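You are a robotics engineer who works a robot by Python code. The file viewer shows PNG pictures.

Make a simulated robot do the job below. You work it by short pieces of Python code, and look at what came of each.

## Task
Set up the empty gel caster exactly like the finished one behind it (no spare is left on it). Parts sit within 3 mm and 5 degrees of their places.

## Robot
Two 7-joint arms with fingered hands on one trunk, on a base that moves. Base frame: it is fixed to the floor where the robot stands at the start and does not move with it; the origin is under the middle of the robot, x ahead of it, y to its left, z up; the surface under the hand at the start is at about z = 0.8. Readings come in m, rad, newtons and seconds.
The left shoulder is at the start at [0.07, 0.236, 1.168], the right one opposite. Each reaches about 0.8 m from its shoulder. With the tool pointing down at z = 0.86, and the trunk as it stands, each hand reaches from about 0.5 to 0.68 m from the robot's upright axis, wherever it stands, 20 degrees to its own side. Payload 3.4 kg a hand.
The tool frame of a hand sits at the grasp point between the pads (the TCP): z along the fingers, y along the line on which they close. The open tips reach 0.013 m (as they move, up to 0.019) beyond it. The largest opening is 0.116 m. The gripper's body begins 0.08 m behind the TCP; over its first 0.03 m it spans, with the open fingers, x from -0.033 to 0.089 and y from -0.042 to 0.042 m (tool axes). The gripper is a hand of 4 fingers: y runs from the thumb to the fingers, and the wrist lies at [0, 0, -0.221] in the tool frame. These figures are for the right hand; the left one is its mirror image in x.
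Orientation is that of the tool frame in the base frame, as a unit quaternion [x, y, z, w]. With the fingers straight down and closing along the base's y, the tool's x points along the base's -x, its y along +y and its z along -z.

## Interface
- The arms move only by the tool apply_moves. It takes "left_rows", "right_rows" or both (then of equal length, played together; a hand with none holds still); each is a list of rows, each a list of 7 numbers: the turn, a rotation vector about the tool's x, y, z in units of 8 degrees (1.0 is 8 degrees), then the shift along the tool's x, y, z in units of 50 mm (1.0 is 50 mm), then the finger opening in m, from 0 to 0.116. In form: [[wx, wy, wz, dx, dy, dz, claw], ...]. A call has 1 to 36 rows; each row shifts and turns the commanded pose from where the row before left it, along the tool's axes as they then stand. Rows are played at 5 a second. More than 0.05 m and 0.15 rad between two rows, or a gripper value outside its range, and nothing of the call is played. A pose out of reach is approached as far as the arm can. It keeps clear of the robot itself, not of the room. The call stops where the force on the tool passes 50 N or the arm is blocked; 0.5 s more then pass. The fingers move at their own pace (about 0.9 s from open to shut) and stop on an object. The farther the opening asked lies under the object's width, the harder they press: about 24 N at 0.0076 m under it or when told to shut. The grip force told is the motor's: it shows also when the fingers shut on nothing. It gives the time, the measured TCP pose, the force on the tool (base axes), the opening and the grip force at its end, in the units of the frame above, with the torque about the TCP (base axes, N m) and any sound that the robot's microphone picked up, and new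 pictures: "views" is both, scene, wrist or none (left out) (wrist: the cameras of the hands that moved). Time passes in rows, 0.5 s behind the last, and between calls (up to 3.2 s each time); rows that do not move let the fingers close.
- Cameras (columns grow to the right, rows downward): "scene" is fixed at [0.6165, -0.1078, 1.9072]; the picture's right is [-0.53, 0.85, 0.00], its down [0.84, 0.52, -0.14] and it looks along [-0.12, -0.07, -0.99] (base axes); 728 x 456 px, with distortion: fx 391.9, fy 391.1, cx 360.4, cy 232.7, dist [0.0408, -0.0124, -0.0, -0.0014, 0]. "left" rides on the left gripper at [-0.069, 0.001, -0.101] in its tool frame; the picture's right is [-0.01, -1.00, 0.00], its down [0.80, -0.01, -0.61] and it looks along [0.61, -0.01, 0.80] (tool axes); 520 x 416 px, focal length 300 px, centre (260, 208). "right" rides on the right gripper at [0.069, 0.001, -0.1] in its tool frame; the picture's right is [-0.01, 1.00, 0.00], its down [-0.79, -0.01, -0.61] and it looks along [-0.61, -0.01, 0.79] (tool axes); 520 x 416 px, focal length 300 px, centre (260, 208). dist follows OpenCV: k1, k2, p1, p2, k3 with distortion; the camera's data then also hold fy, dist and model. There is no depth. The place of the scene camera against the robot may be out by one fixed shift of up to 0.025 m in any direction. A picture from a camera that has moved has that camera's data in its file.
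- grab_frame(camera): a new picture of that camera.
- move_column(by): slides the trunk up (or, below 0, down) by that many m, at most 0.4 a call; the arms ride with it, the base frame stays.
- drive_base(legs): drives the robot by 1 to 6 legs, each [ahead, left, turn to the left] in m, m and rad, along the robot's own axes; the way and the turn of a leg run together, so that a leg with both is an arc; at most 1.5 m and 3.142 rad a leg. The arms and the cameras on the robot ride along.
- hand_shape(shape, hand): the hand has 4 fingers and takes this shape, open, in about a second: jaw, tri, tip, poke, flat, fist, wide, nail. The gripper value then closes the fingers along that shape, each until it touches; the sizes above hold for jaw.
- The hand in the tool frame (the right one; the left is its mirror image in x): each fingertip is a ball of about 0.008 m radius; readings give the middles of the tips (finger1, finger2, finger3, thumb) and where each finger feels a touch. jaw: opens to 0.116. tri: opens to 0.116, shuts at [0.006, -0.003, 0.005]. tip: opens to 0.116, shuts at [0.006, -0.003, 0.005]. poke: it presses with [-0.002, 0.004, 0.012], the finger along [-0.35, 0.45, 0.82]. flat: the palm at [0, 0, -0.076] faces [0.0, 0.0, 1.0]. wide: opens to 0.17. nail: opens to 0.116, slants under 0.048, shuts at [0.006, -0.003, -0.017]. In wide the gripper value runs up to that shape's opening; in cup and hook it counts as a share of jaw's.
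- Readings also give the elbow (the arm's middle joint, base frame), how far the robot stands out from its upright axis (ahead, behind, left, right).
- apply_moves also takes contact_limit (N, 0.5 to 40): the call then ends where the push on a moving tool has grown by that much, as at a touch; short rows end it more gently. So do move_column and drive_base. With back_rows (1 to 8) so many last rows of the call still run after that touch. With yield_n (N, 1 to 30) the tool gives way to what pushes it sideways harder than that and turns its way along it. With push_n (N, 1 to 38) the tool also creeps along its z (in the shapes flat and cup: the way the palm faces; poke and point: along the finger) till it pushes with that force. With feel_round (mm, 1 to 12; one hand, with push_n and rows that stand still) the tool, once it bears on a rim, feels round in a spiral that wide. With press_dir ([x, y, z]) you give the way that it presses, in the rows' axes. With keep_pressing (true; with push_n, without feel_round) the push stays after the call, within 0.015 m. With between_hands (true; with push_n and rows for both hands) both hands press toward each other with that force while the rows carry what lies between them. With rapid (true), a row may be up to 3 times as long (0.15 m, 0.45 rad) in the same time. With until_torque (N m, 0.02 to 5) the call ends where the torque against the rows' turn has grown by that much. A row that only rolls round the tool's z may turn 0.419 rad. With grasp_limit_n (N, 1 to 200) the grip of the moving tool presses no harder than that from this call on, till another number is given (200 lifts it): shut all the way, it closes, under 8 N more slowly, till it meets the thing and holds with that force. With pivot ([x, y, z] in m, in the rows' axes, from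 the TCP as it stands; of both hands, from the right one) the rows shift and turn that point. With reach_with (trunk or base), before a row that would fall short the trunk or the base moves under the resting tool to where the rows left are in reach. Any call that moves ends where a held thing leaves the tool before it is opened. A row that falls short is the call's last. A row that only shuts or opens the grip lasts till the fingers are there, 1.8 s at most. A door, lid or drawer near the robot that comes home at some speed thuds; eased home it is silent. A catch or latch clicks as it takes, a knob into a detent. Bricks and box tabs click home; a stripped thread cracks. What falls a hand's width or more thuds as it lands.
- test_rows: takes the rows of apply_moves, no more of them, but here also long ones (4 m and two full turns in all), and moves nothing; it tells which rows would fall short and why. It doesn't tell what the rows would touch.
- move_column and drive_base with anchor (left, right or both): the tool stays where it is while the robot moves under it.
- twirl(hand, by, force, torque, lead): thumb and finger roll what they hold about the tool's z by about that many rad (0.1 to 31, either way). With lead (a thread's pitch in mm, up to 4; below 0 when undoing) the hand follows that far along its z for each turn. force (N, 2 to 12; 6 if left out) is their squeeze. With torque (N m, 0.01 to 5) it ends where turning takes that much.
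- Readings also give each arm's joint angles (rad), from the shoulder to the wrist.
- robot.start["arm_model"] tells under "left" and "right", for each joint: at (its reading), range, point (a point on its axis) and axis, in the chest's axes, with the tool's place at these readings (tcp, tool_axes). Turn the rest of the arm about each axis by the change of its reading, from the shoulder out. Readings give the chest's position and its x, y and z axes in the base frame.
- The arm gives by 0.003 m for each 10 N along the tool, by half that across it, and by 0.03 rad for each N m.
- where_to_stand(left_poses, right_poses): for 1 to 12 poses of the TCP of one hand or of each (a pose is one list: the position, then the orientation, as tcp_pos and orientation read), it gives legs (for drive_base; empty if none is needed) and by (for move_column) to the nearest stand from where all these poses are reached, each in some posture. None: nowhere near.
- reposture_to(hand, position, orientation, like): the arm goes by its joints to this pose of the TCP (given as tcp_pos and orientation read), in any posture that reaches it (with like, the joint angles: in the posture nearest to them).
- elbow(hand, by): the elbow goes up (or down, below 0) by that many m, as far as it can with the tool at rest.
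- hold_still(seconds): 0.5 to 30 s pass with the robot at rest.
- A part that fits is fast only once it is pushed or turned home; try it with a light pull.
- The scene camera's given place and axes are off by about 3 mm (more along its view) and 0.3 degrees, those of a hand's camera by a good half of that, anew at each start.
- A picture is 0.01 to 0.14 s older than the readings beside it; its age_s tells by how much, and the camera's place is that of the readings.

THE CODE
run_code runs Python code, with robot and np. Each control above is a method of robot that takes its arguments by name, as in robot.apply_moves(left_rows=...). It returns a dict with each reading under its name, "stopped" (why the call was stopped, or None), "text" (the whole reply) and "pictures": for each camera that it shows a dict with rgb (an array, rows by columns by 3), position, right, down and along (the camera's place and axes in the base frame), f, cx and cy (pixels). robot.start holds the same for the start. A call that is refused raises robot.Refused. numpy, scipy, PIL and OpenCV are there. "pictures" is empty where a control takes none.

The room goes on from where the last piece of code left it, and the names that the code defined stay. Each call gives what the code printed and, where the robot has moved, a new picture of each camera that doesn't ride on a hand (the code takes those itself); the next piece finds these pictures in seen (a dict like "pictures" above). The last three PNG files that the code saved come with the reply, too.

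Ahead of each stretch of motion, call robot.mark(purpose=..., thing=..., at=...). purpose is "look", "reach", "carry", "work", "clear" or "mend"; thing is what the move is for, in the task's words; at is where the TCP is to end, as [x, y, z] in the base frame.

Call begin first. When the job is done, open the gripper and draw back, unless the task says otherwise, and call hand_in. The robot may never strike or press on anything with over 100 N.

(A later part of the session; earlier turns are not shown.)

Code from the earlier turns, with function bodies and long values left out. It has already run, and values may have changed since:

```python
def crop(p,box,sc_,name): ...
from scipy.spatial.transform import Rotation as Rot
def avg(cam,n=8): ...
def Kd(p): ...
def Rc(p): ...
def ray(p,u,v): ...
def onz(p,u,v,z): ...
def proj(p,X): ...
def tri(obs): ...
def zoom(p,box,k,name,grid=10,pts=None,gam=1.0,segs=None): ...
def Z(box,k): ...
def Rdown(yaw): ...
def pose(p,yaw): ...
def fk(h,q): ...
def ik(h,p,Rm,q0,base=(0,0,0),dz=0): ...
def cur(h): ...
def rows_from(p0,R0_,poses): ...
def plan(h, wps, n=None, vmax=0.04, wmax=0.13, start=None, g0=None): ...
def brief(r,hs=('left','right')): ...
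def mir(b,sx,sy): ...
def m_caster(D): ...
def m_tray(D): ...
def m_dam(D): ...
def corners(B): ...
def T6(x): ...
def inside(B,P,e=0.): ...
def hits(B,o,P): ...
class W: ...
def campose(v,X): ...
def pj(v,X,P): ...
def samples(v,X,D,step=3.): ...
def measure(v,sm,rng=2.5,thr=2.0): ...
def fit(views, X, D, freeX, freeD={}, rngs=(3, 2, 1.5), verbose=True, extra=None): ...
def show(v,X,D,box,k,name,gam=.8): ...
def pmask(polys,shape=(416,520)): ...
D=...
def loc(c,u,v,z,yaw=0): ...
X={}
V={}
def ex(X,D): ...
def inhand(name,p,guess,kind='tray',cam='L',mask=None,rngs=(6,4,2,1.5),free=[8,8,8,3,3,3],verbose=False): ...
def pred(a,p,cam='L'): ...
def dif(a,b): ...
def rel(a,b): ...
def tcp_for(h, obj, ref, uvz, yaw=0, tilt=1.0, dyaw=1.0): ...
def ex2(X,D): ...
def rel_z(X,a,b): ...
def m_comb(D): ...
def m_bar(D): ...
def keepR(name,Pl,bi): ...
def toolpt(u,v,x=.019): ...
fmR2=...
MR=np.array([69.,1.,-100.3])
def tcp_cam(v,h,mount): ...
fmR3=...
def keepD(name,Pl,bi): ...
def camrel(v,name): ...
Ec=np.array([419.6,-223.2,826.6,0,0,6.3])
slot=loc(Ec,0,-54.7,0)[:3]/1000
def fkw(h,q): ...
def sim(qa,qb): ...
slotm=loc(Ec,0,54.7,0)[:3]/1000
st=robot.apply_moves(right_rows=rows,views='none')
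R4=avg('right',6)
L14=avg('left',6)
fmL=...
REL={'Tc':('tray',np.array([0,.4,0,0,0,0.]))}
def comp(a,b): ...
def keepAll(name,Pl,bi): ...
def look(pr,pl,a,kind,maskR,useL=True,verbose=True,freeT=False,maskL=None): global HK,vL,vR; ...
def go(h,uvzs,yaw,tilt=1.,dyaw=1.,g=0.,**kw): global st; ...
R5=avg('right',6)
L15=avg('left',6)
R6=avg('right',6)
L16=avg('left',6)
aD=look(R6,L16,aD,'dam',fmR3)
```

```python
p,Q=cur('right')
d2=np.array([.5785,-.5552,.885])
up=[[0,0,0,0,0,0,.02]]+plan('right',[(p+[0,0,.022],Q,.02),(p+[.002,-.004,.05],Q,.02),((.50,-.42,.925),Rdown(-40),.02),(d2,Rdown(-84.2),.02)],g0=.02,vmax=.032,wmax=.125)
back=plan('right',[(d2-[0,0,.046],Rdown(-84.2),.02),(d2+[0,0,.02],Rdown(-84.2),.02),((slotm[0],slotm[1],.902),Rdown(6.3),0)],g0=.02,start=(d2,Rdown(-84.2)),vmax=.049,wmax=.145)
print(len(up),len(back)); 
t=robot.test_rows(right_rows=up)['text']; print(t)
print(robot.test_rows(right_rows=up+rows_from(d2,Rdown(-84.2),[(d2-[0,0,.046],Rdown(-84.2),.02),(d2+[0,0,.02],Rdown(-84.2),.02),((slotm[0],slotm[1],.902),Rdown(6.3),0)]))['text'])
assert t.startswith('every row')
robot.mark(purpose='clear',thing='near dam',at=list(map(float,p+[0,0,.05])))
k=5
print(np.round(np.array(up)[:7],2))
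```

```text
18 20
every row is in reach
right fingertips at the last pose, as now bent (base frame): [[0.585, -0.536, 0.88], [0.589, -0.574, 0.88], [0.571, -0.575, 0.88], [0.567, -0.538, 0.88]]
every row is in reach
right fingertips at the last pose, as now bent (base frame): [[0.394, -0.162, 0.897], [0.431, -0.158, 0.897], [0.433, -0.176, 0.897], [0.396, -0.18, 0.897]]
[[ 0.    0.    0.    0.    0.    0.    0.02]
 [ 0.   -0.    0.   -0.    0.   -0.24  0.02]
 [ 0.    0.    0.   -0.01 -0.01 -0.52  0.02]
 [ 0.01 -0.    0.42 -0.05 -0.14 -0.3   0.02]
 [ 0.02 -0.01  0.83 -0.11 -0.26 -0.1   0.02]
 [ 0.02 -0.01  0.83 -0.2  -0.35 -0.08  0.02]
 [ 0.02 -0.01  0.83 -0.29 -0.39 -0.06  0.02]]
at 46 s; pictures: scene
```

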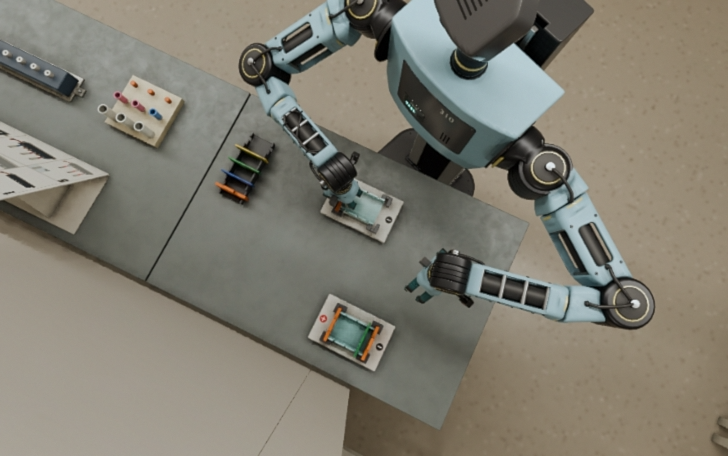

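```python
p,Q=cur('right')
robot.mark(purpose='clear',thing='near dam',at=list(map(float,p+[0,0,.045])))
st=robot.apply_moves(right_rows=[[0,0,0,0,0,0,.02]]+plan('right',[(p+[0,0,.045],Q,.02)],g0=.02,n=3),views='none'); brief(st,['right'])
R7=avg('right',6); L17=avg('left',6)
robot.mark(purpose='reach',thing='far dam',at=[.5785,-.5552,.839])
rows=plan('right',[((.50,-.42,.918),Rdown(-40),.02),(d2,Rdown(-84.2),.02)],g0=.02,vmax=.032,wmax=.125)
st=robot.apply_moves(right_rows=rows,views='none'); brief(st,['right']); print(st['right_fingertips'])
R8=avg('right',6)
X['d2_8']=np.array([578.5,-555.2,805.7,0,0,95.8]); X['cb_8']=np.array([538,-559,828,0,0,95.8]); X['cg_8']=np.array([498.2,-563,828,0,0,95.8]);X['cy_8']=np.array([458.5,-567,828,0,0,95.8])
V['R8']=dict(name='R8',cam='R',p=R8,objs=[('d2_8','dam'),('cg_8','comb'),('cb_8','bar'),('cy_8','bar')],mask=fmR2,keep=keepR)
fit([V['R8']],X,D,{k+'_8':[5,5,1 if k!='d2' else 3,0,0,2] for k in('d2','cg','cb','cy')},rngs=(6,4,2,1.5))
show(V['R8'],X,D,(0,20,320,240),3,'a.png'); zoom(R7,(0,0,520,416),2,'b.png',grid=50,gam=.8)
```

```text
t 48.4 stopped None
right [0.4256, -0.279, 0.8996] yaw,p,r [ 6.76 -0.18  1.14] F [-0.1, 0.1, 0.5] T [-0.04, -0.02, -0.01] gap 0.021 grip 0.1 q [1.121, 0.538, -1.314, 2.154, 1.255, -1.77, -0.415]
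   right joints allow a turn about the tool's z of [3.491, -2.618]
t 52.4 stopped None
right [0.5799, -0.5544, 0.8859] yaw,p,r [-84.25  -0.08   0.08] F [-1.3, 0.1, 0.1] T [-0.02, -0.02, -0.01] gap 0.021 grip 0.1 q [1.154, 0.737, -1.098, 1.33, 1.229, -1.665, 0.145]
   right joints allow a turn about the tool's z of [2.967, -3.142]
[[0.0195, 0.0181, 0.005], [-0.0193, 0.0176, 0.0046], [-0.019, -0.0179, 0.0042], [0.0195, -0.0182, 0.0035]]
R8/d2_8 n=159 med=0.15; R8/cg_8 n=92 med=0.25; R8/cb_8 n=53 med=0.40; R8/cy_8 n=67 med=0.05
  d2_8 [ 577.22 -555.61  805.35    0.      0.     95.63] +- [0.03 0.14 0.31 0.05]
  cg_8 [ 496.67 -563.77  826.28    0.      0.     95.7 ] +- [0.55 0.2  0.92 0.12]
  cb_8 [ 537.74 -559.73  827.12    0.      0.     96.18] +- [0.34 0.21 0.99 0.24]
  cy_8 [ 457.96 -567.05  828.02    0.      0.     95.68] +- [0.97 4.98 0.92 0.15]
at 52 s; pictures: scene, a.png, b.png
```

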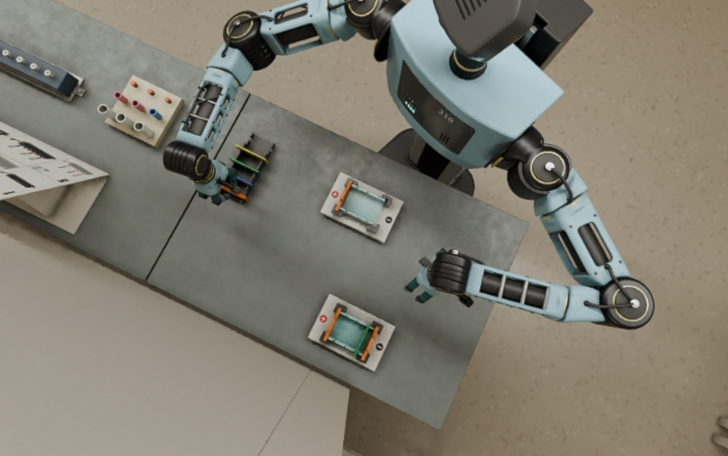

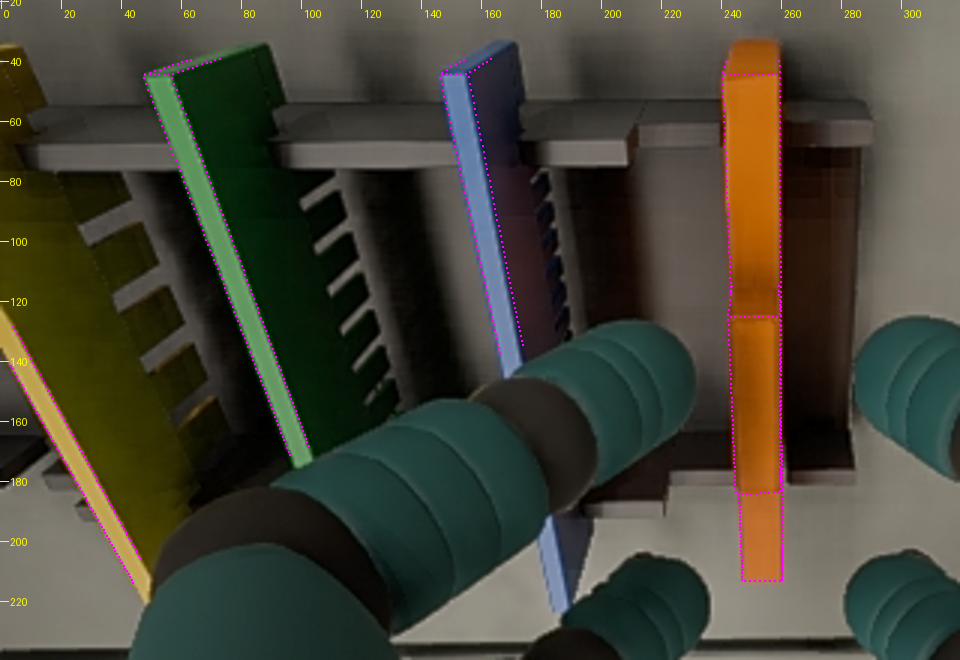

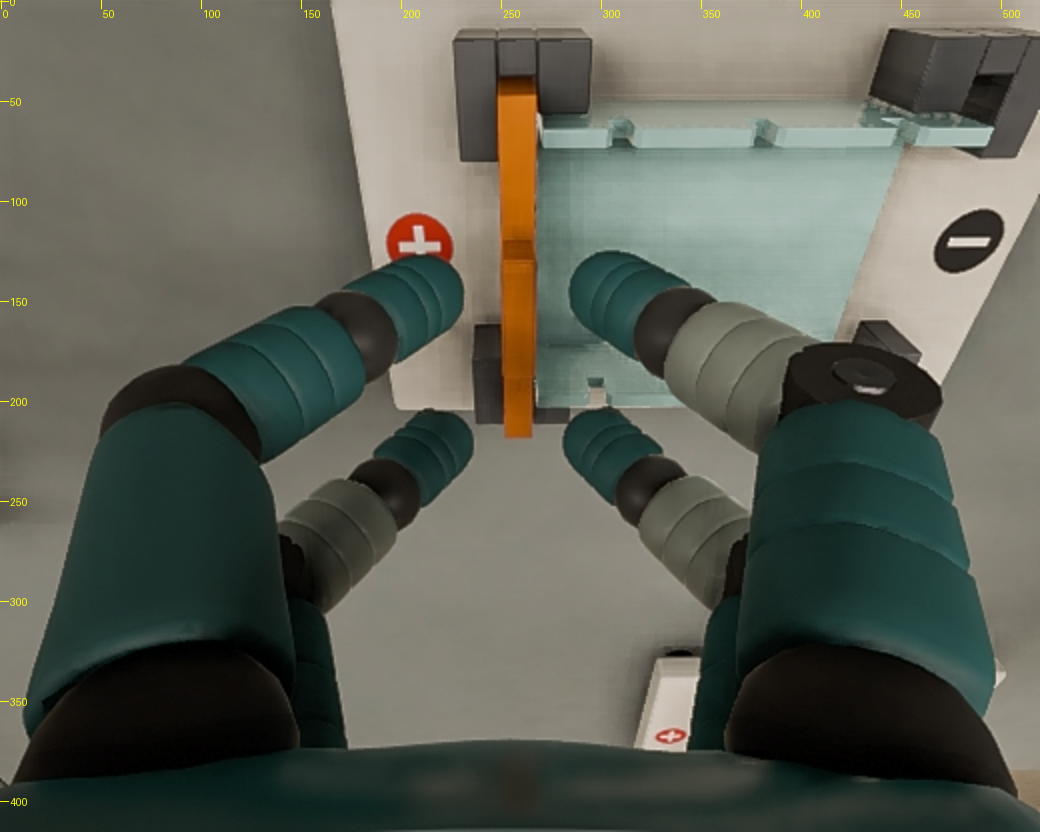

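```python
p,Q=cur('right'); pc=tcp_cam(V['R8'],'right',MR); print(pc,p)
tgt=np.r_[X['d2_8'][:2]/1000,(X['d2_8'][2]+D['dh']-6+3.3)/1000]+(p-pc); print(tgt)
robot.mark(purpose='reach',thing='far dam',at=list(map(float,tgt)))
Qd=Rdown(X['d2_8'][5]-180)
rows=plan('right',[(tgt+[0,0,.024],Qd,.015),(tgt,Qd,.015)],g0=.015,vmax=.016)+[[0,0,0,0,0,0,0.]]
st=robot.apply_moves(right_rows=rows,views='none',grasp_limit_n=16); brief(st,['right']); print(st['right_fingertips'])
R9=avg('right',6)
X['D9']=X['d2_8'].copy()
V['R9']=dict(name='R9',cam='R',p=R9,objs=[('D9','dam')],mask=fmR3,keep=keepD)
fit([V['R9']],X,D,{'D9':[3,3,3,2,2,2]},rngs=(5,3,2,1.5))
aD=camrel(V['R9'],'D9')
zoom(R9,(0,0,520,416),2,'a.png',grid=50,gam=.8)
```

```text
[ 0.5806 -0.5557  0.8865] [ 0.5799 -0.5544  0.8859]
[ 0.5766 -0.5543  0.8388]
t 55.0 stopped None
right [0.5771, -0.5548, 0.8402] yaw,p,r [-84.25  -0.08   0.08] F [-0.3, -0.3, 0.5] T [0.0, -0.01, 0.02] gap 0.0056 grip 15.9 q [1.073, 0.728, -1.117, 1.304, 1.19, -1.569, 0.133]
   right_touch [[0.0191, 0.0057, 0.0042], [-0.0189, 0.0042, 0.0039], [-0.0187, -0.0041, 0.004], [0.0186, -0.0042, 0.0041]]
   right joints allow a turn about the tool's z of [2.967, -3.142]
[[0.0195, 0.0101, 0.0045], [-0.0189, 0.0097, 0.0049], [-0.0186, -0.0091, 0.0043], [0.0193, -0.0088, 0.003]]
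R9/D9 n=168 med=0.23
  D9 [ 577.13 -555.31  806.96    0.38    0.65   95.26] +- [0.09 0.12 0.16 0.12 0.11 0.05]
at 55 s; pictures: scene, a.png
```

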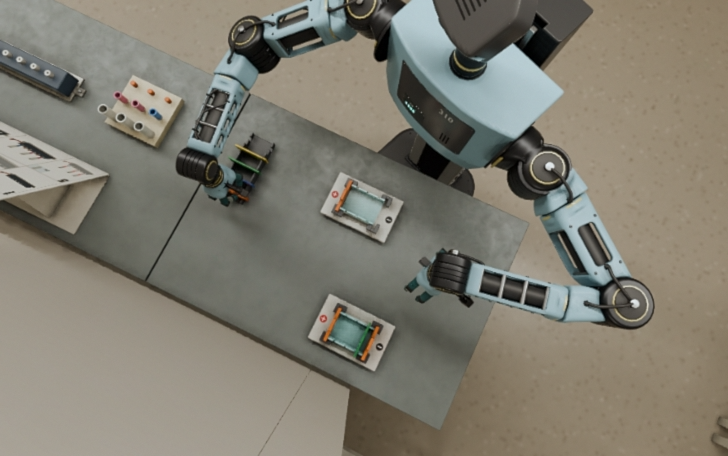

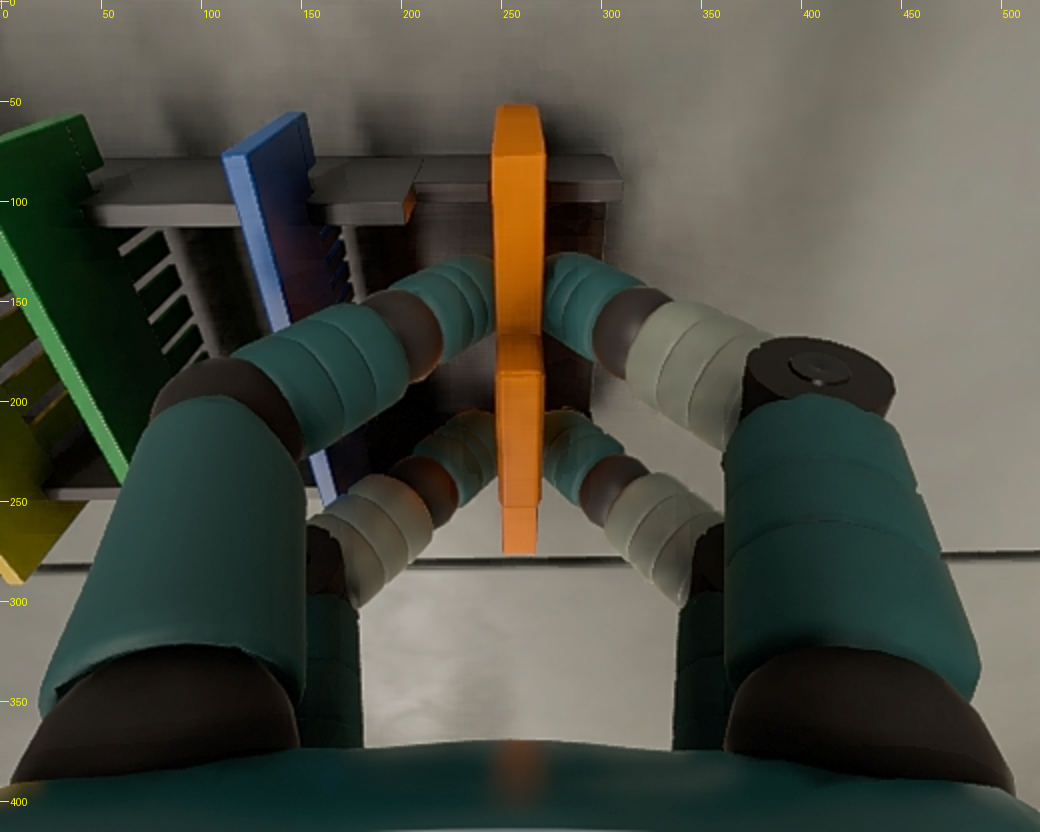

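```python
robot.mark(purpose='carry',thing='far dam',at=[float(slotm[0]),float(slotm[1]),.857])
p,Q=cur('right')
rows=plan('right',[(p+[0,0,.028],Q,0),(p+[-.002,.004,.056],Q,0),((.51,-.38,.93),Rdown(-38),0),((.432,-.205,.925),Rdown(2),0),((slotm[0]+.001,slotm[1]+.001,.901),Rdown(6.6),0)],g0=0,vmax=.026,wmax=.12)
print(len(rows)); t=robot.test_rows(right_rows=rows); print(t['text'])
assert t['text'].startswith('every row')
st=robot.apply_moves(right_rows=rows,views='none'); brief(st,['right'])
R10=avg('right',6); L18=avg('left',6)
zoom(R10,(0,0,520,416),2,'c.png',grid=50,gam=.8)
REL['Dp']=('dam',np.array([.5,-54.8,0,0,0,0]))
if st['right_finger_force']>10:
    aD=look(R10,L18,aD,'dam',fmR3,freeT=True)
    show(vR,X,D,(200,0,330,130),7,'a.png');show(vL,X,D,(130,200,330,400),5,'b.png')
```

```text
21
every row is in reach
right fingertips at the last pose, as now bent (base frame): [[0.395, -0.159, 0.897], [0.433, -0.155, 0.897], [0.435, -0.173, 0.897], [0.397, -0.177, 0.898]]
t 60.4 stopped None
right [0.4149, -0.1675, 0.9024] yaw,p,r [ 6.42 -0.01  0.11] F [-0.7, 0.0, -0.1] T [0.01, 0.0, 0.01] gap 0.0056 grip 15.9 q [1.251, 0.145, -1.484, 1.963, 1.288, -1.723, -0.161]
   right_touch [[0.0192, 0.0048, 0.0029], [-0.0184, 0.0032, 0.0046], [-0.0189, -0.0037, 0.004], [0.0192, -0.004, 0.004]]
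   right joints allow a turn about the tool's z of [3.316, -2.793]
nowR/H n=175 med=0.24; nowR/Ec n=252 med=0.29; nowR/Tc n=279 med=0.23; nowR/Dp n=145 med=0.48; nowL/H n=120 med=0.52; nowL/Ec n=278 med=0.40; nowL/Tc n=93 med=0.20; nowL/Dp n=59 med=0.29
  H [ 415.22 -167.23  871.57    0.37   -0.1  -173.97] +- [0.1  0.1  0.15 0.14 0.12 0.05]
  v_nowR [ 0.41  0.15 -1.84  0.28  0.33  0.09] +- [0.21 0.16 0.12 0.05 0.06 0.04]
  v_nowL [-0.61  0.06 -0.07 -0.07 -0.14 -0.13] +- [0.71 0.73 0.58 0.12 0.12 0.09]
  Tc [ 419.64 -222.17  826.6     0.      0.      6.22] +- [0.03 0.05 0.04]
held in caster (array([ 1.79, 56.11, 44.97]), array([  0.37,  -0.1 , 179.73])) tray (array([0.15, 1.02, 0.  ]), array([ 0.  ,  0.  , -0.08]))
at 60 s; pictures: scene, c.png, a.png, b.png
```

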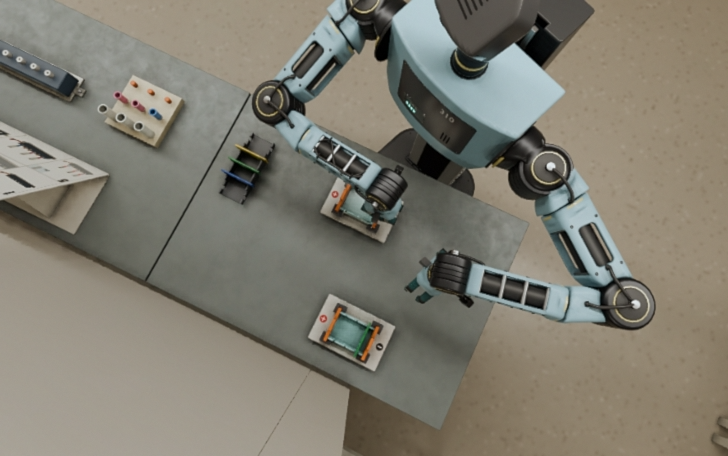

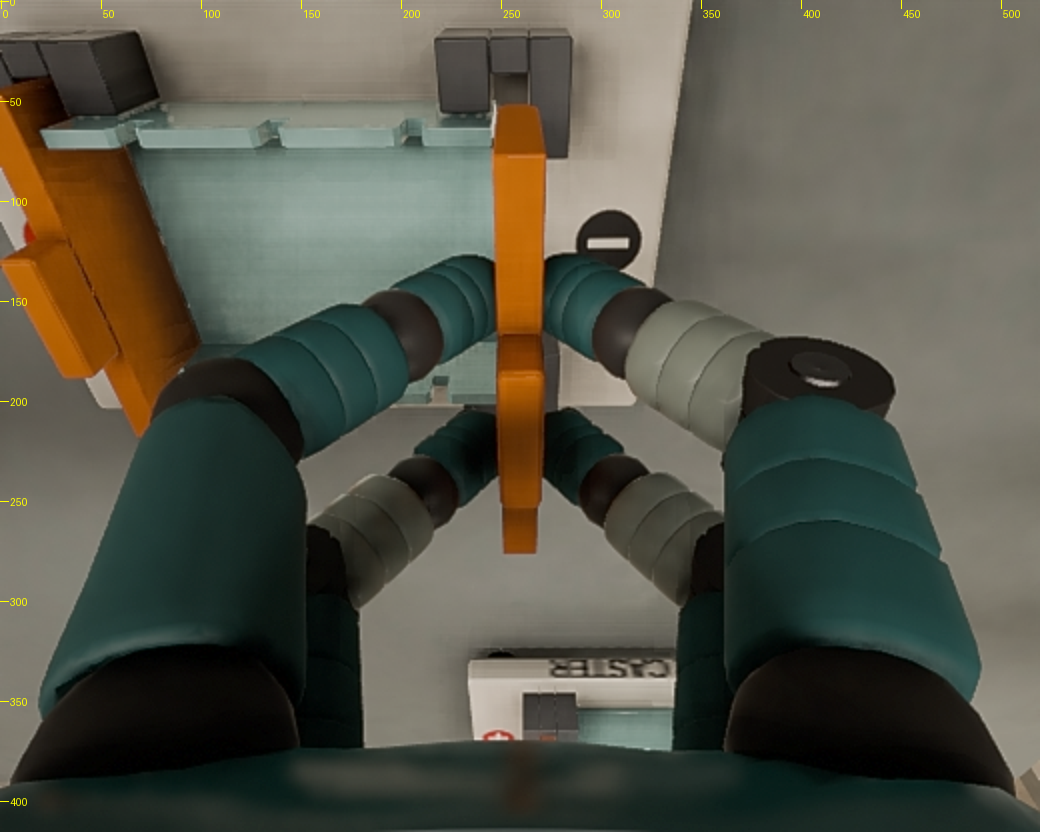

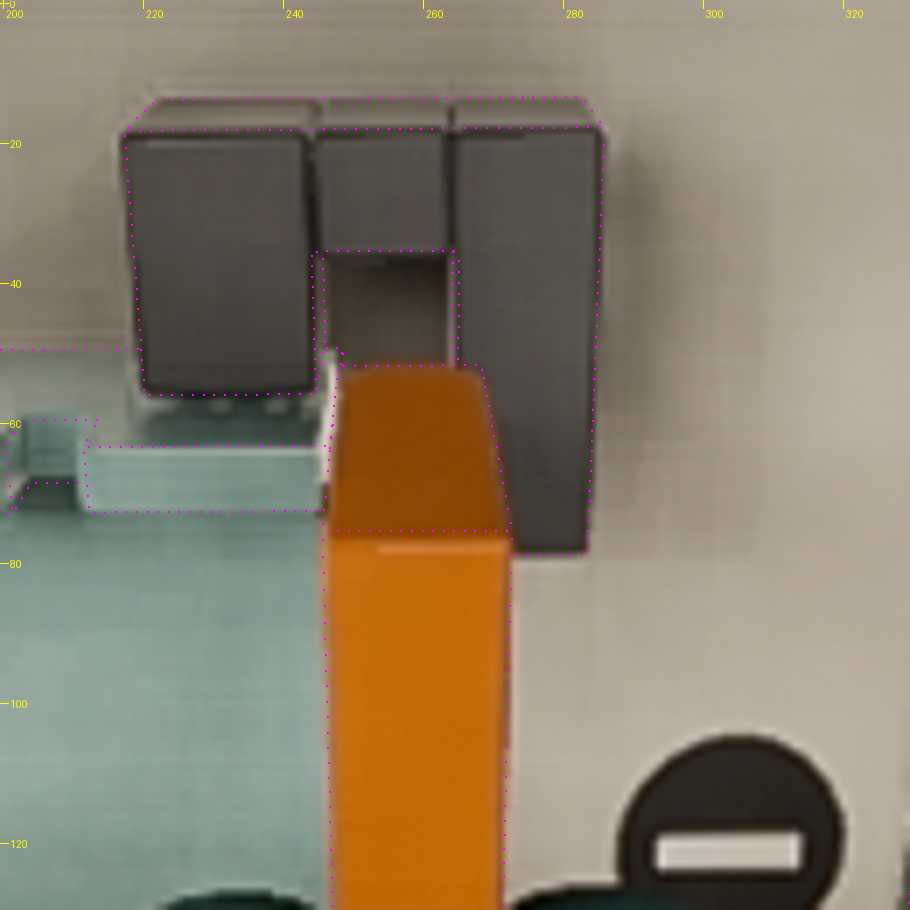

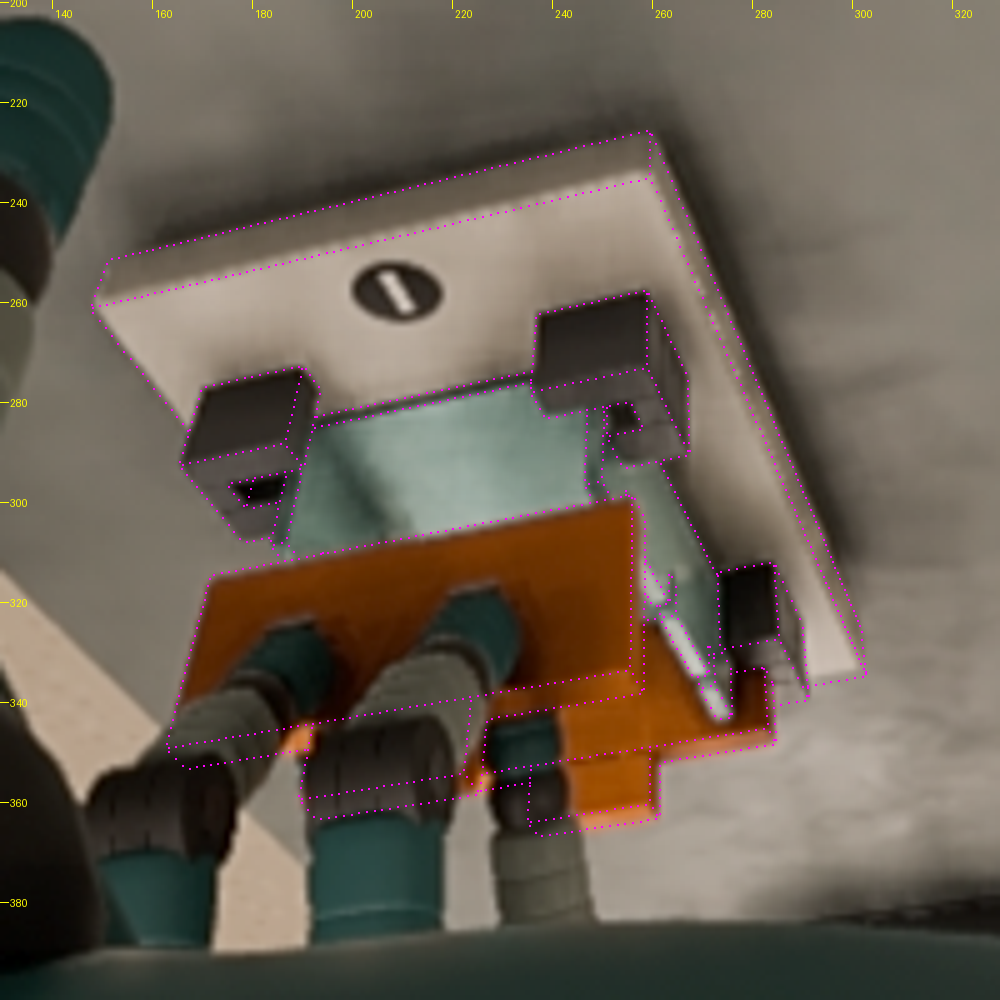

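```python
REL['Tc']=('tray',np.array([.15,.5,0,0,0,-.1]))
go('right',[(.2,56.4,39),(.2,56.4,32),(.2,56.3,27),(.2,55.6,25.5),(.2,54.8,25.5)],180,tilt=.5,dyaw=.7,contact_limit=3)
R11=avg('right',6); L19=avg('left',6)
aD=look(R11,L19,aD,'dam',fmR3,freeT=True)
show(vR,X,D,(200,0,330,130),7,'a.png');show(vL,X,D,(150,240,290,370),7,'b.png')
```

```text
t 61.9 stopped None
right [0.4138, -0.1671, 0.8833] yaw,p,r [6.42 0.11 0.12] F [0.6, -0.5, -0.3] T [0.0, -0.04, 0.04] gap 0.0057 grip 15.9 q [1.223, 0.157, -1.522, 1.957, 1.246, -1.689, -0.171]
   right_touch [[0.0187, 0.0041, 0.0043], [-0.0197, 0.0036, 0.0036], [-0.0196, -0.0044, 0.0041], [0.0191, -0.0051, 0.0033]]
   right joints allow a turn about the tool's z of [3.316, -2.793]
nowR/H n=175 med=0.27; nowR/Ec n=251 med=0.30; nowR/Tc n=275 med=0.18; nowR/Dp n=91 med=0.55; nowL/H n=82 med=0.63; nowL/Ec n=276 med=0.38; nowL/Tc n=95 med=0.27; nowL/Dp n=66 med=0.24
  H [ 414.7  -168.2   850.44    0.78   -0.37 -173.93] +- [0.11 0.1  0.16 0.14 0.12 0.05]
  v_nowR [ 2.11  0.4  -0.03  0.35 -0.3  -0.22] +- [0.17 0.13 0.12 0.05 0.06 0.04]
  v_nowL [-1.41  1.16 -0.09  0.08 -0.02 -0.17] +- [0.84 0.75 0.7  0.13 0.14 0.1 ]
  Tc [ 419.72 -222.37  826.6     0.      0.      6.34] +- [0.03 0.05 0.04]
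held in caster (array([ 1.17, 55.21, 23.84]), array([  0.78,  -0.37, 179.77])) tray (array([0.21, 0.81, 0.  ]), array([0.  , 0.  , 0.04]))
at 62 s; pictures: scene, a.png, b.png
```

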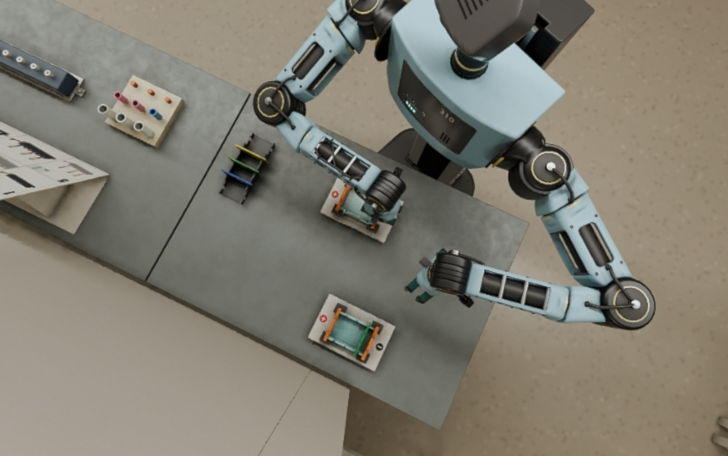

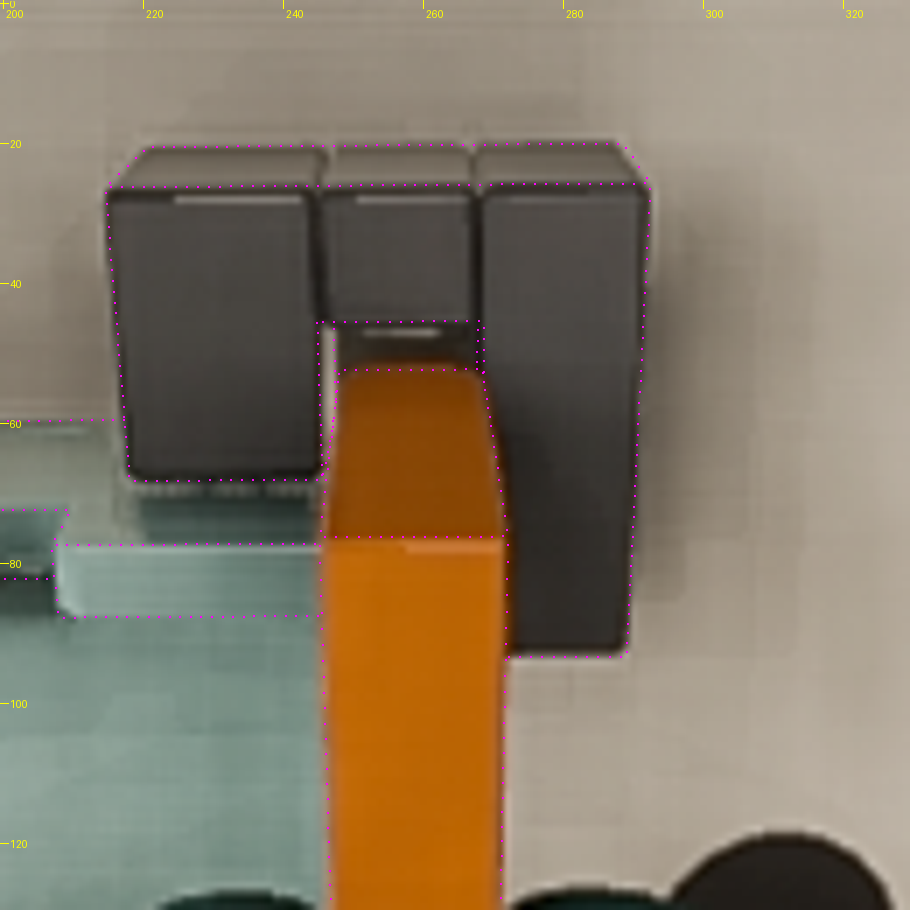

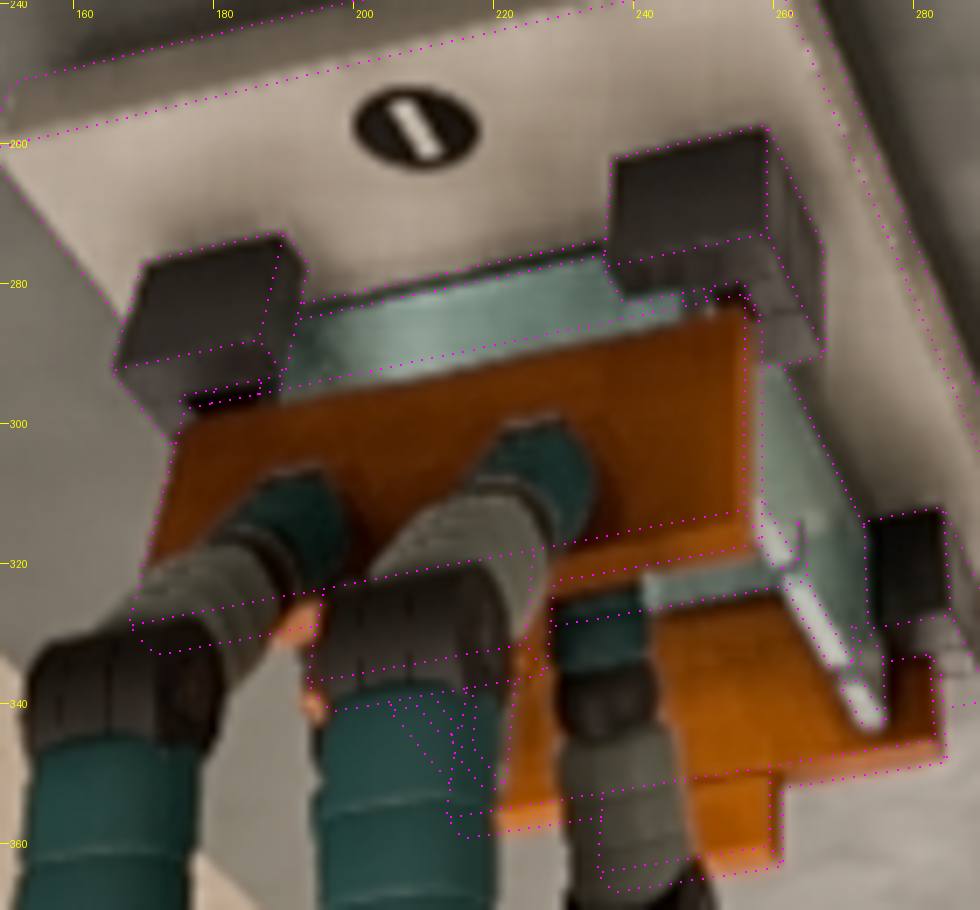

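```python
X['H'][2]+=1.5
go('right',[(.55,54.55,z) for z in (24.5,22.5,20,14,7,2,0,-1.5)],180,tilt=.5,dyaw=.6,contact_limit=3)
R12=avg('right',6); L20=avg('left',6)
aD=look(R12,L20,aD,'dam',fmR3,freeT=True)
show(vR,X,D,(200,0,330,130),7,'a.png');show(vL,X,D,(150,240,290,370),7,'b.png')
```

```text
t 64.3 stopped stopped in row 8 (right hand): the force on the tool changed by as much as was asked; the commanded pose now lies on the row's line, as far along as the tool got
right [0.4126, -0.1682, 0.8565] yaw,p,r [ 6.99 -0.27  0.67] F [-0.1, -0.4, -0.9] T [0.01, 0.0, -0.02] gap 0.0061 grip 16.0 q [1.203, 0.173, -1.58, 1.943, 1.203, -1.621, -0.19]
   right_touch [[0.0187, 0.0048, 0.004], [-0.0187, 0.0045, 0.0043], [-0.0189, -0.0039, 0.0043], [0.0184, -0.004, 0.0039]]
   right joints allow a turn about the tool's z of [3.316, -2.793]
   stopped in row 8 (right hand) the force on the tool changed by as much as was asked; the commanded pose now lies on the row's line, as far along as the tool got
nowR/H n=165 med=0.24; nowR/Ec n=204 med=0.16; nowR/Tc n=316 med=0.12; nowR/Dp n=48 med=0.19; nowL/H n=57 med=0.66; nowL/Ec n=265 med=0.39; nowL/Tc n=95 med=0.36; nowL/Dp n=53 med=0.25
  H [ 414.18 -168.7   825.88    0.27   -0.52 -173.63] +- [0.17 0.12 0.18 0.17 0.17 0.05]
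  v_nowR [ 1.62  1.92 -1.66  0.63 -0.25 -0.22] +- [0.12 0.09 0.1  0.04 0.05 0.03]
  v_nowL [-1.37 -0.08  0.47 -0.11 -0.01 -0.16] +- [0.91 0.76 0.75 0.13 0.15 0.1 ]
  Tc [ 419.86 -222.69  826.6     0.      0.      6.31] +- [0.03 0.04 0.04]
held in caster (array([ 0.59, 54.77, -0.72]), array([   0.27,   -0.52, -179.93])) tray (array([0.31, 0.48, 0.  ]), array([0.  , 0.  , 0.01]))
at 64 s; pictures: scene, a.png, b.png
```

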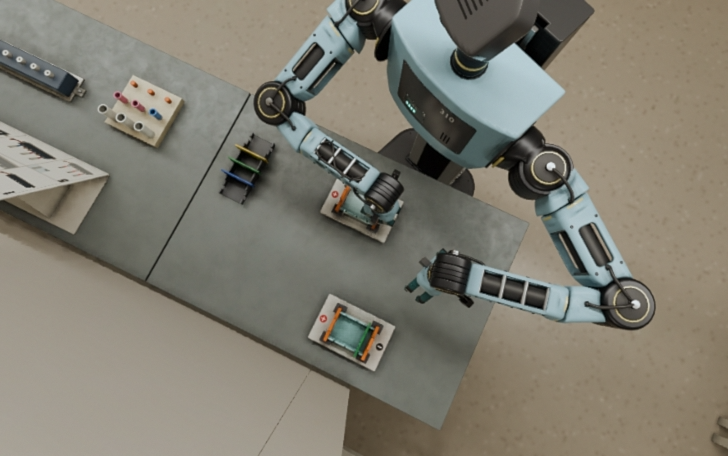

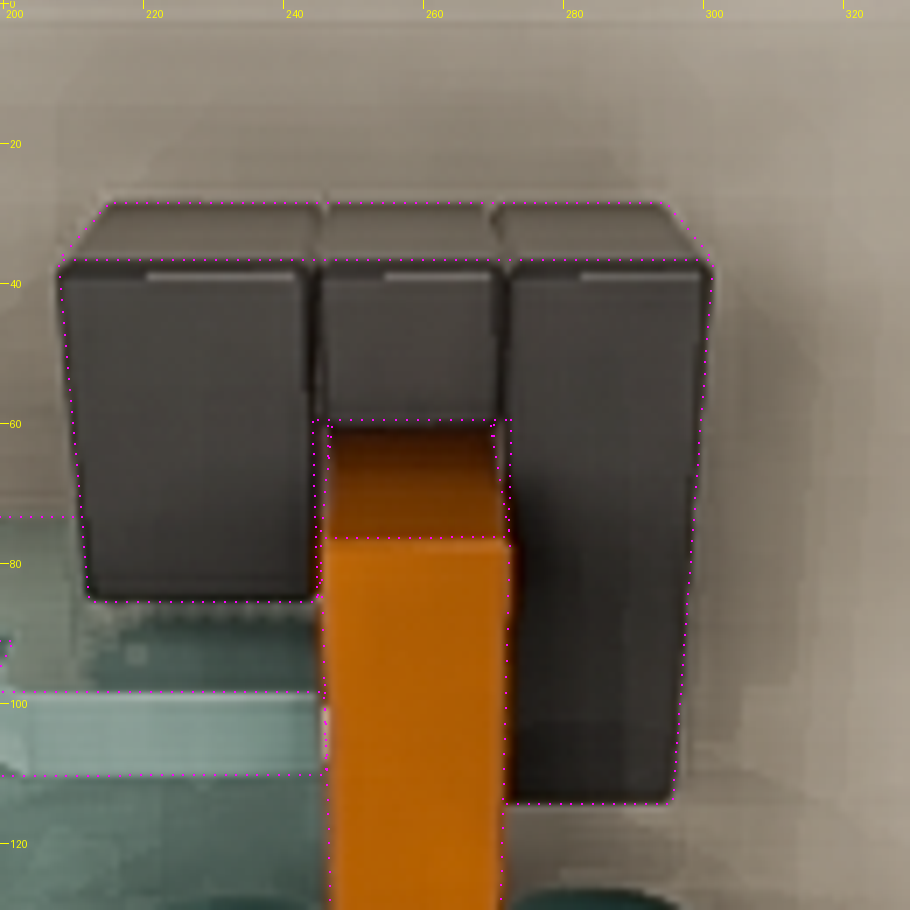

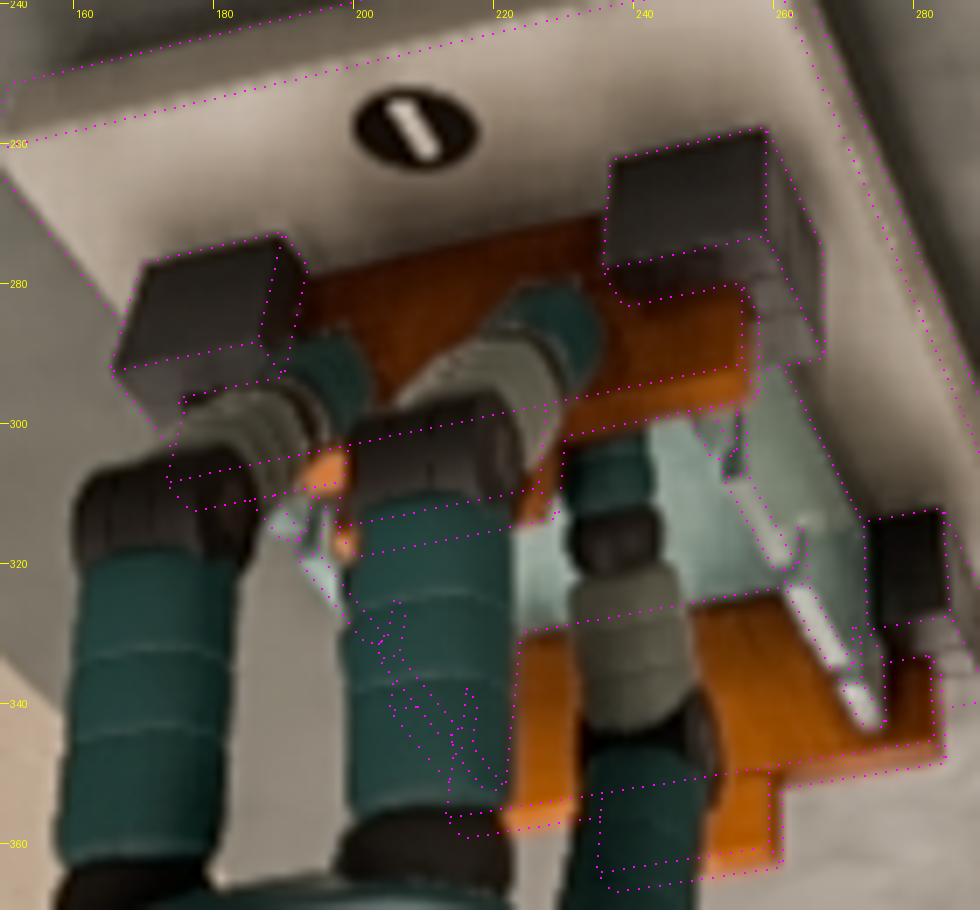

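```python
p,Q=cur('right')
robot.mark(purpose='clear',thing='far dam',at=list(map(float,p+[0,0,.048])))
st=robot.apply_moves(right_rows=[[0,0,0,0,0,0,.016]]+plan('right',[(p+[0,0,.048],Q,.016)],g0=.016,n=3),views='none'); brief(st,['right'])
R13=avg('right',6)
cg=np.array([497.4,-563.3,828,0,0,95.7])
OFFC=46.
g=loc(cg,OFFC,0,0)[:3]/1000; print(g)
robot.mark(purpose='reach',thing='green comb',at=[float(g[0]),float(g[1]),.847])
rows=plan('right',[((.455,-.34,.918),Rdown(-38),.016),((g[0],g[1],.885),Rdown(-84.3),.016)],g0=.016,vmax=.032,wmax=.125)
t=robot.test_rows(right_rows=rows)['text']; print(len(rows),t)
assert t.startswith('every row')
st=robot.apply_moves(right_rows=rows,views='none'); brief(st,['right']); print(st['right_fingertips'])
R14=avg('right',6); L21=avg('left',6)
X['cg_14']=cg.copy(); X['cb_14']=np.array([537.5,-559.3,828,0,0,95.7]);X['cy_14']=np.array([457.8,-567.2,828,0,0,95.7])
V['R14']=dict(name='R14',cam='R',p=R14,objs=[('cg_14','comb'),('cb_14','bar'),('cy_14','bar')],mask=fmR2,keep=keepR)
fit([V['R14']],X,D,{k+'_14':[5,5,1,0,0,2] for k in('cg','cb','cy')},rngs=(5,3,2,1.5))
show(V['R14'],X,D,(100,60,420,320),3,'a.png'); zoom(R13,(0,0,520,416),2,'b.png',grid=50,gam=.8)
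```

```text
t 66.3 stopped None
right [0.4134, -0.1686, 0.9056] yaw,p,r [ 6.99 -0.27  0.67] F [-0.5, 0.4, -0.6] T [0.0, 0.0, -0.02] gap 0.0158 grip 0.1 q [1.264, 0.164, -1.48, 1.984, 1.302, -1.71, -0.164]
   right joints allow a turn about the tool's z of [3.316, -2.793]
[ 0.4928 -0.5175  0.828 ]
15 every row is in reach
right fingertips at the last pose, as now bent (base frame): [[0.505, -0.498, 0.88], [0.509, -0.535, 0.88], [0.477, -0.538, 0.88], [0.473, -0.501, 0.88]]
t 70.4 stopped None
right [0.4905, -0.5169, 0.8829] yaw,p,r [-84.73  -0.08   0.08] F [-0.3, -0.4, 0.5] T [0.03, 0.0, 0.0] gap 0.0158 grip 0.0 q [1.119, 1.031, -1.225, 1.845, 1.339, -1.585, 0.421]
   right joints allow a turn about the tool's z of [2.618, -3.316]
[[0.0195, 0.0162, 0.0045], [-0.0195, 0.0162, 0.0053], [-0.0191, -0.0155, 0.0048], [0.0196, -0.0167, 0.0049]]
R14/cg_14 n=96 med=0.15; R14/cb_14 n=2 med=0.15; R14/cy_14 n=8 med=0.19
  cg_14 [ 498.31 -563.02  828.09    0.      0.     95.62] +- [0.06 0.43 0.63 0.07]
  cb_14 [ 538.42 -559.04  828.      0.      0.     95.53] +- [3.2  3.79 1.   1.91]
  cy_14 [ 458.3  -567.08  827.96    0.      0.     95.63] +- [1.42 1.3  0.97 1.77]
at 70 s; pictures: scene, a.png, b.png
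```

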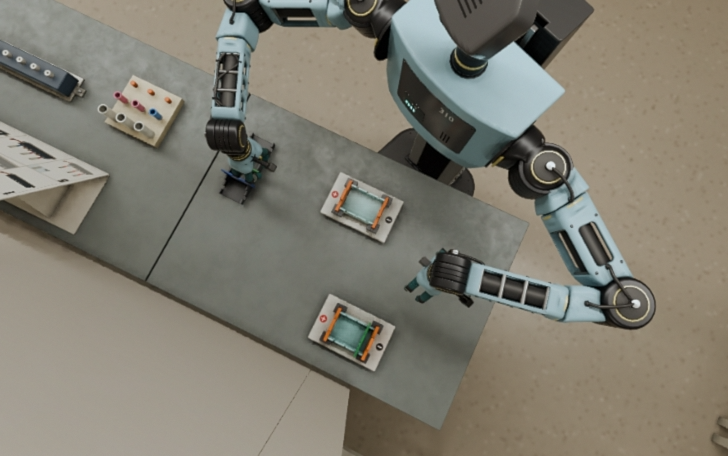

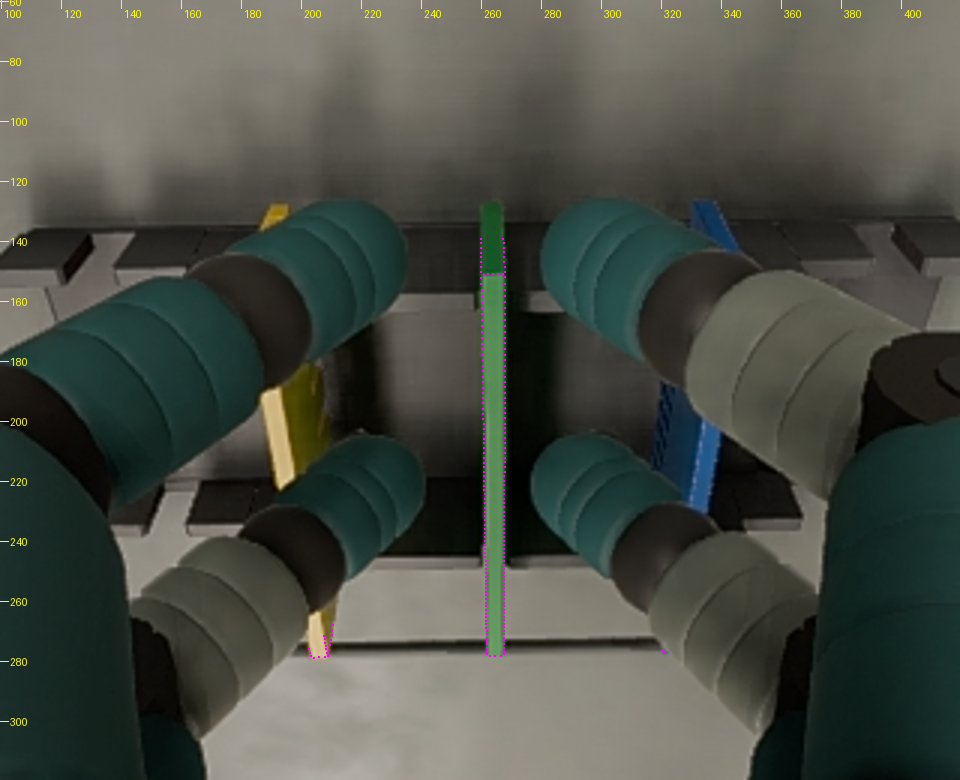

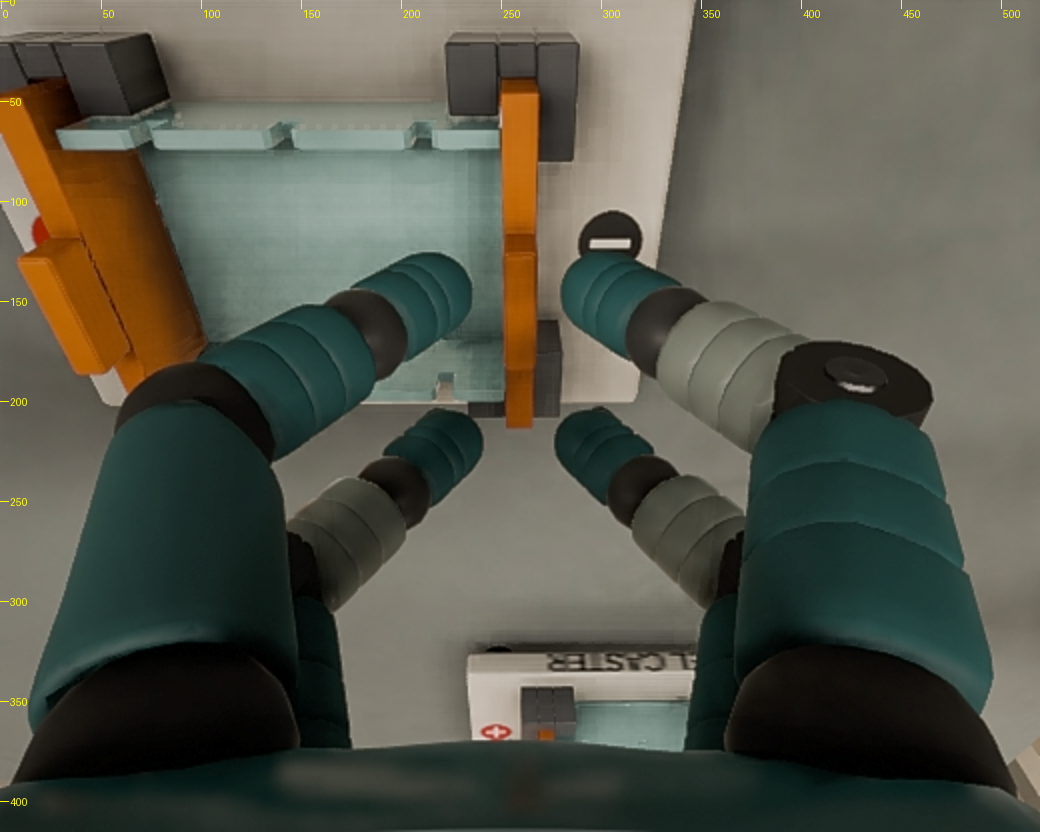

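```python
R,t=T6(X['cg_14'])
for z in (.833,.836,.839):
    print(z,[np.round(R.T@(onz(R14,245+.5,v+.5,z)*1000-t),1)[0] for v in (157,162.5,245,248.5)])
p,Q=cur('right'); pc=tcp_cam(V['R14'],'right',MR); print(pc,p)
tgt=loc(X['cg_14'],45.,0,D['ch']-6.5+4.5)[:3]/1000+(p-pc); print(tgt)
```

```text
0.833 [np.float64(35.7), np.float64(32.2), np.float64(-32.8), np.float64(-36.3)]
0.836 [np.float64(37.3), np.float64(33.9), np.float64(-29.9), np.float64(-33.3)]
0.839 [np.float64(38.8), np.float64(35.5), np.float64(-27.0), np.float64(-30.3)]
[ 0.4913 -0.5175  0.8838] [ 0.4905 -0.5169  0.8829]
[ 0.4931 -0.5176  0.8472]
at 70 s; pictures: none, as the robot has not moved
```

```python
robot.mark(purpose='reach',thing='green comb',at=list(map(float,tgt)))
Qd=Rdown(X['cg_14'][5]-180)
rows=plan('right',[(tgt+[0,0,.02],Qd,.016),(tgt,Qd,.016)],g0=.016,vmax=.014)+[[0,0,0,0,0,0,0.]]
st=robot.apply_moves(right_rows=rows,views='none',grasp_limit_n=18); brief(st,['right']); print(st['right_fingertips'])
R15=avg('right',6)
zoom(R15,(130,90,390,350),4,'a.png',grid=20,gam=.8)
```

```text
t 72.9 stopped None
right [0.4937, -0.519, 0.849] yaw,p,r [-84.16   0.09  -0.08] F [0.2, 1.0, -0.2] T [0.0, -0.02, -0.03] gap 0.0002 grip 18.1 q [1.065, 1.005, -1.253, 1.794, 1.286, -1.515, 0.394]
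   right_touch [None, [-0.0197, 0.002, 0.0048], [-0.0189, -0.0014, 0.0044], None]
   right joints allow a turn about the tool's z of [2.618, -3.316]
[[0.0192, 0.0057, 0.0036], [-0.0196, 0.0064, 0.0044], [-0.0185, -0.007, 0.0043], [0.018, -0.0049, 0.0032]]
at 73 s; pictures: scene, a.png
```

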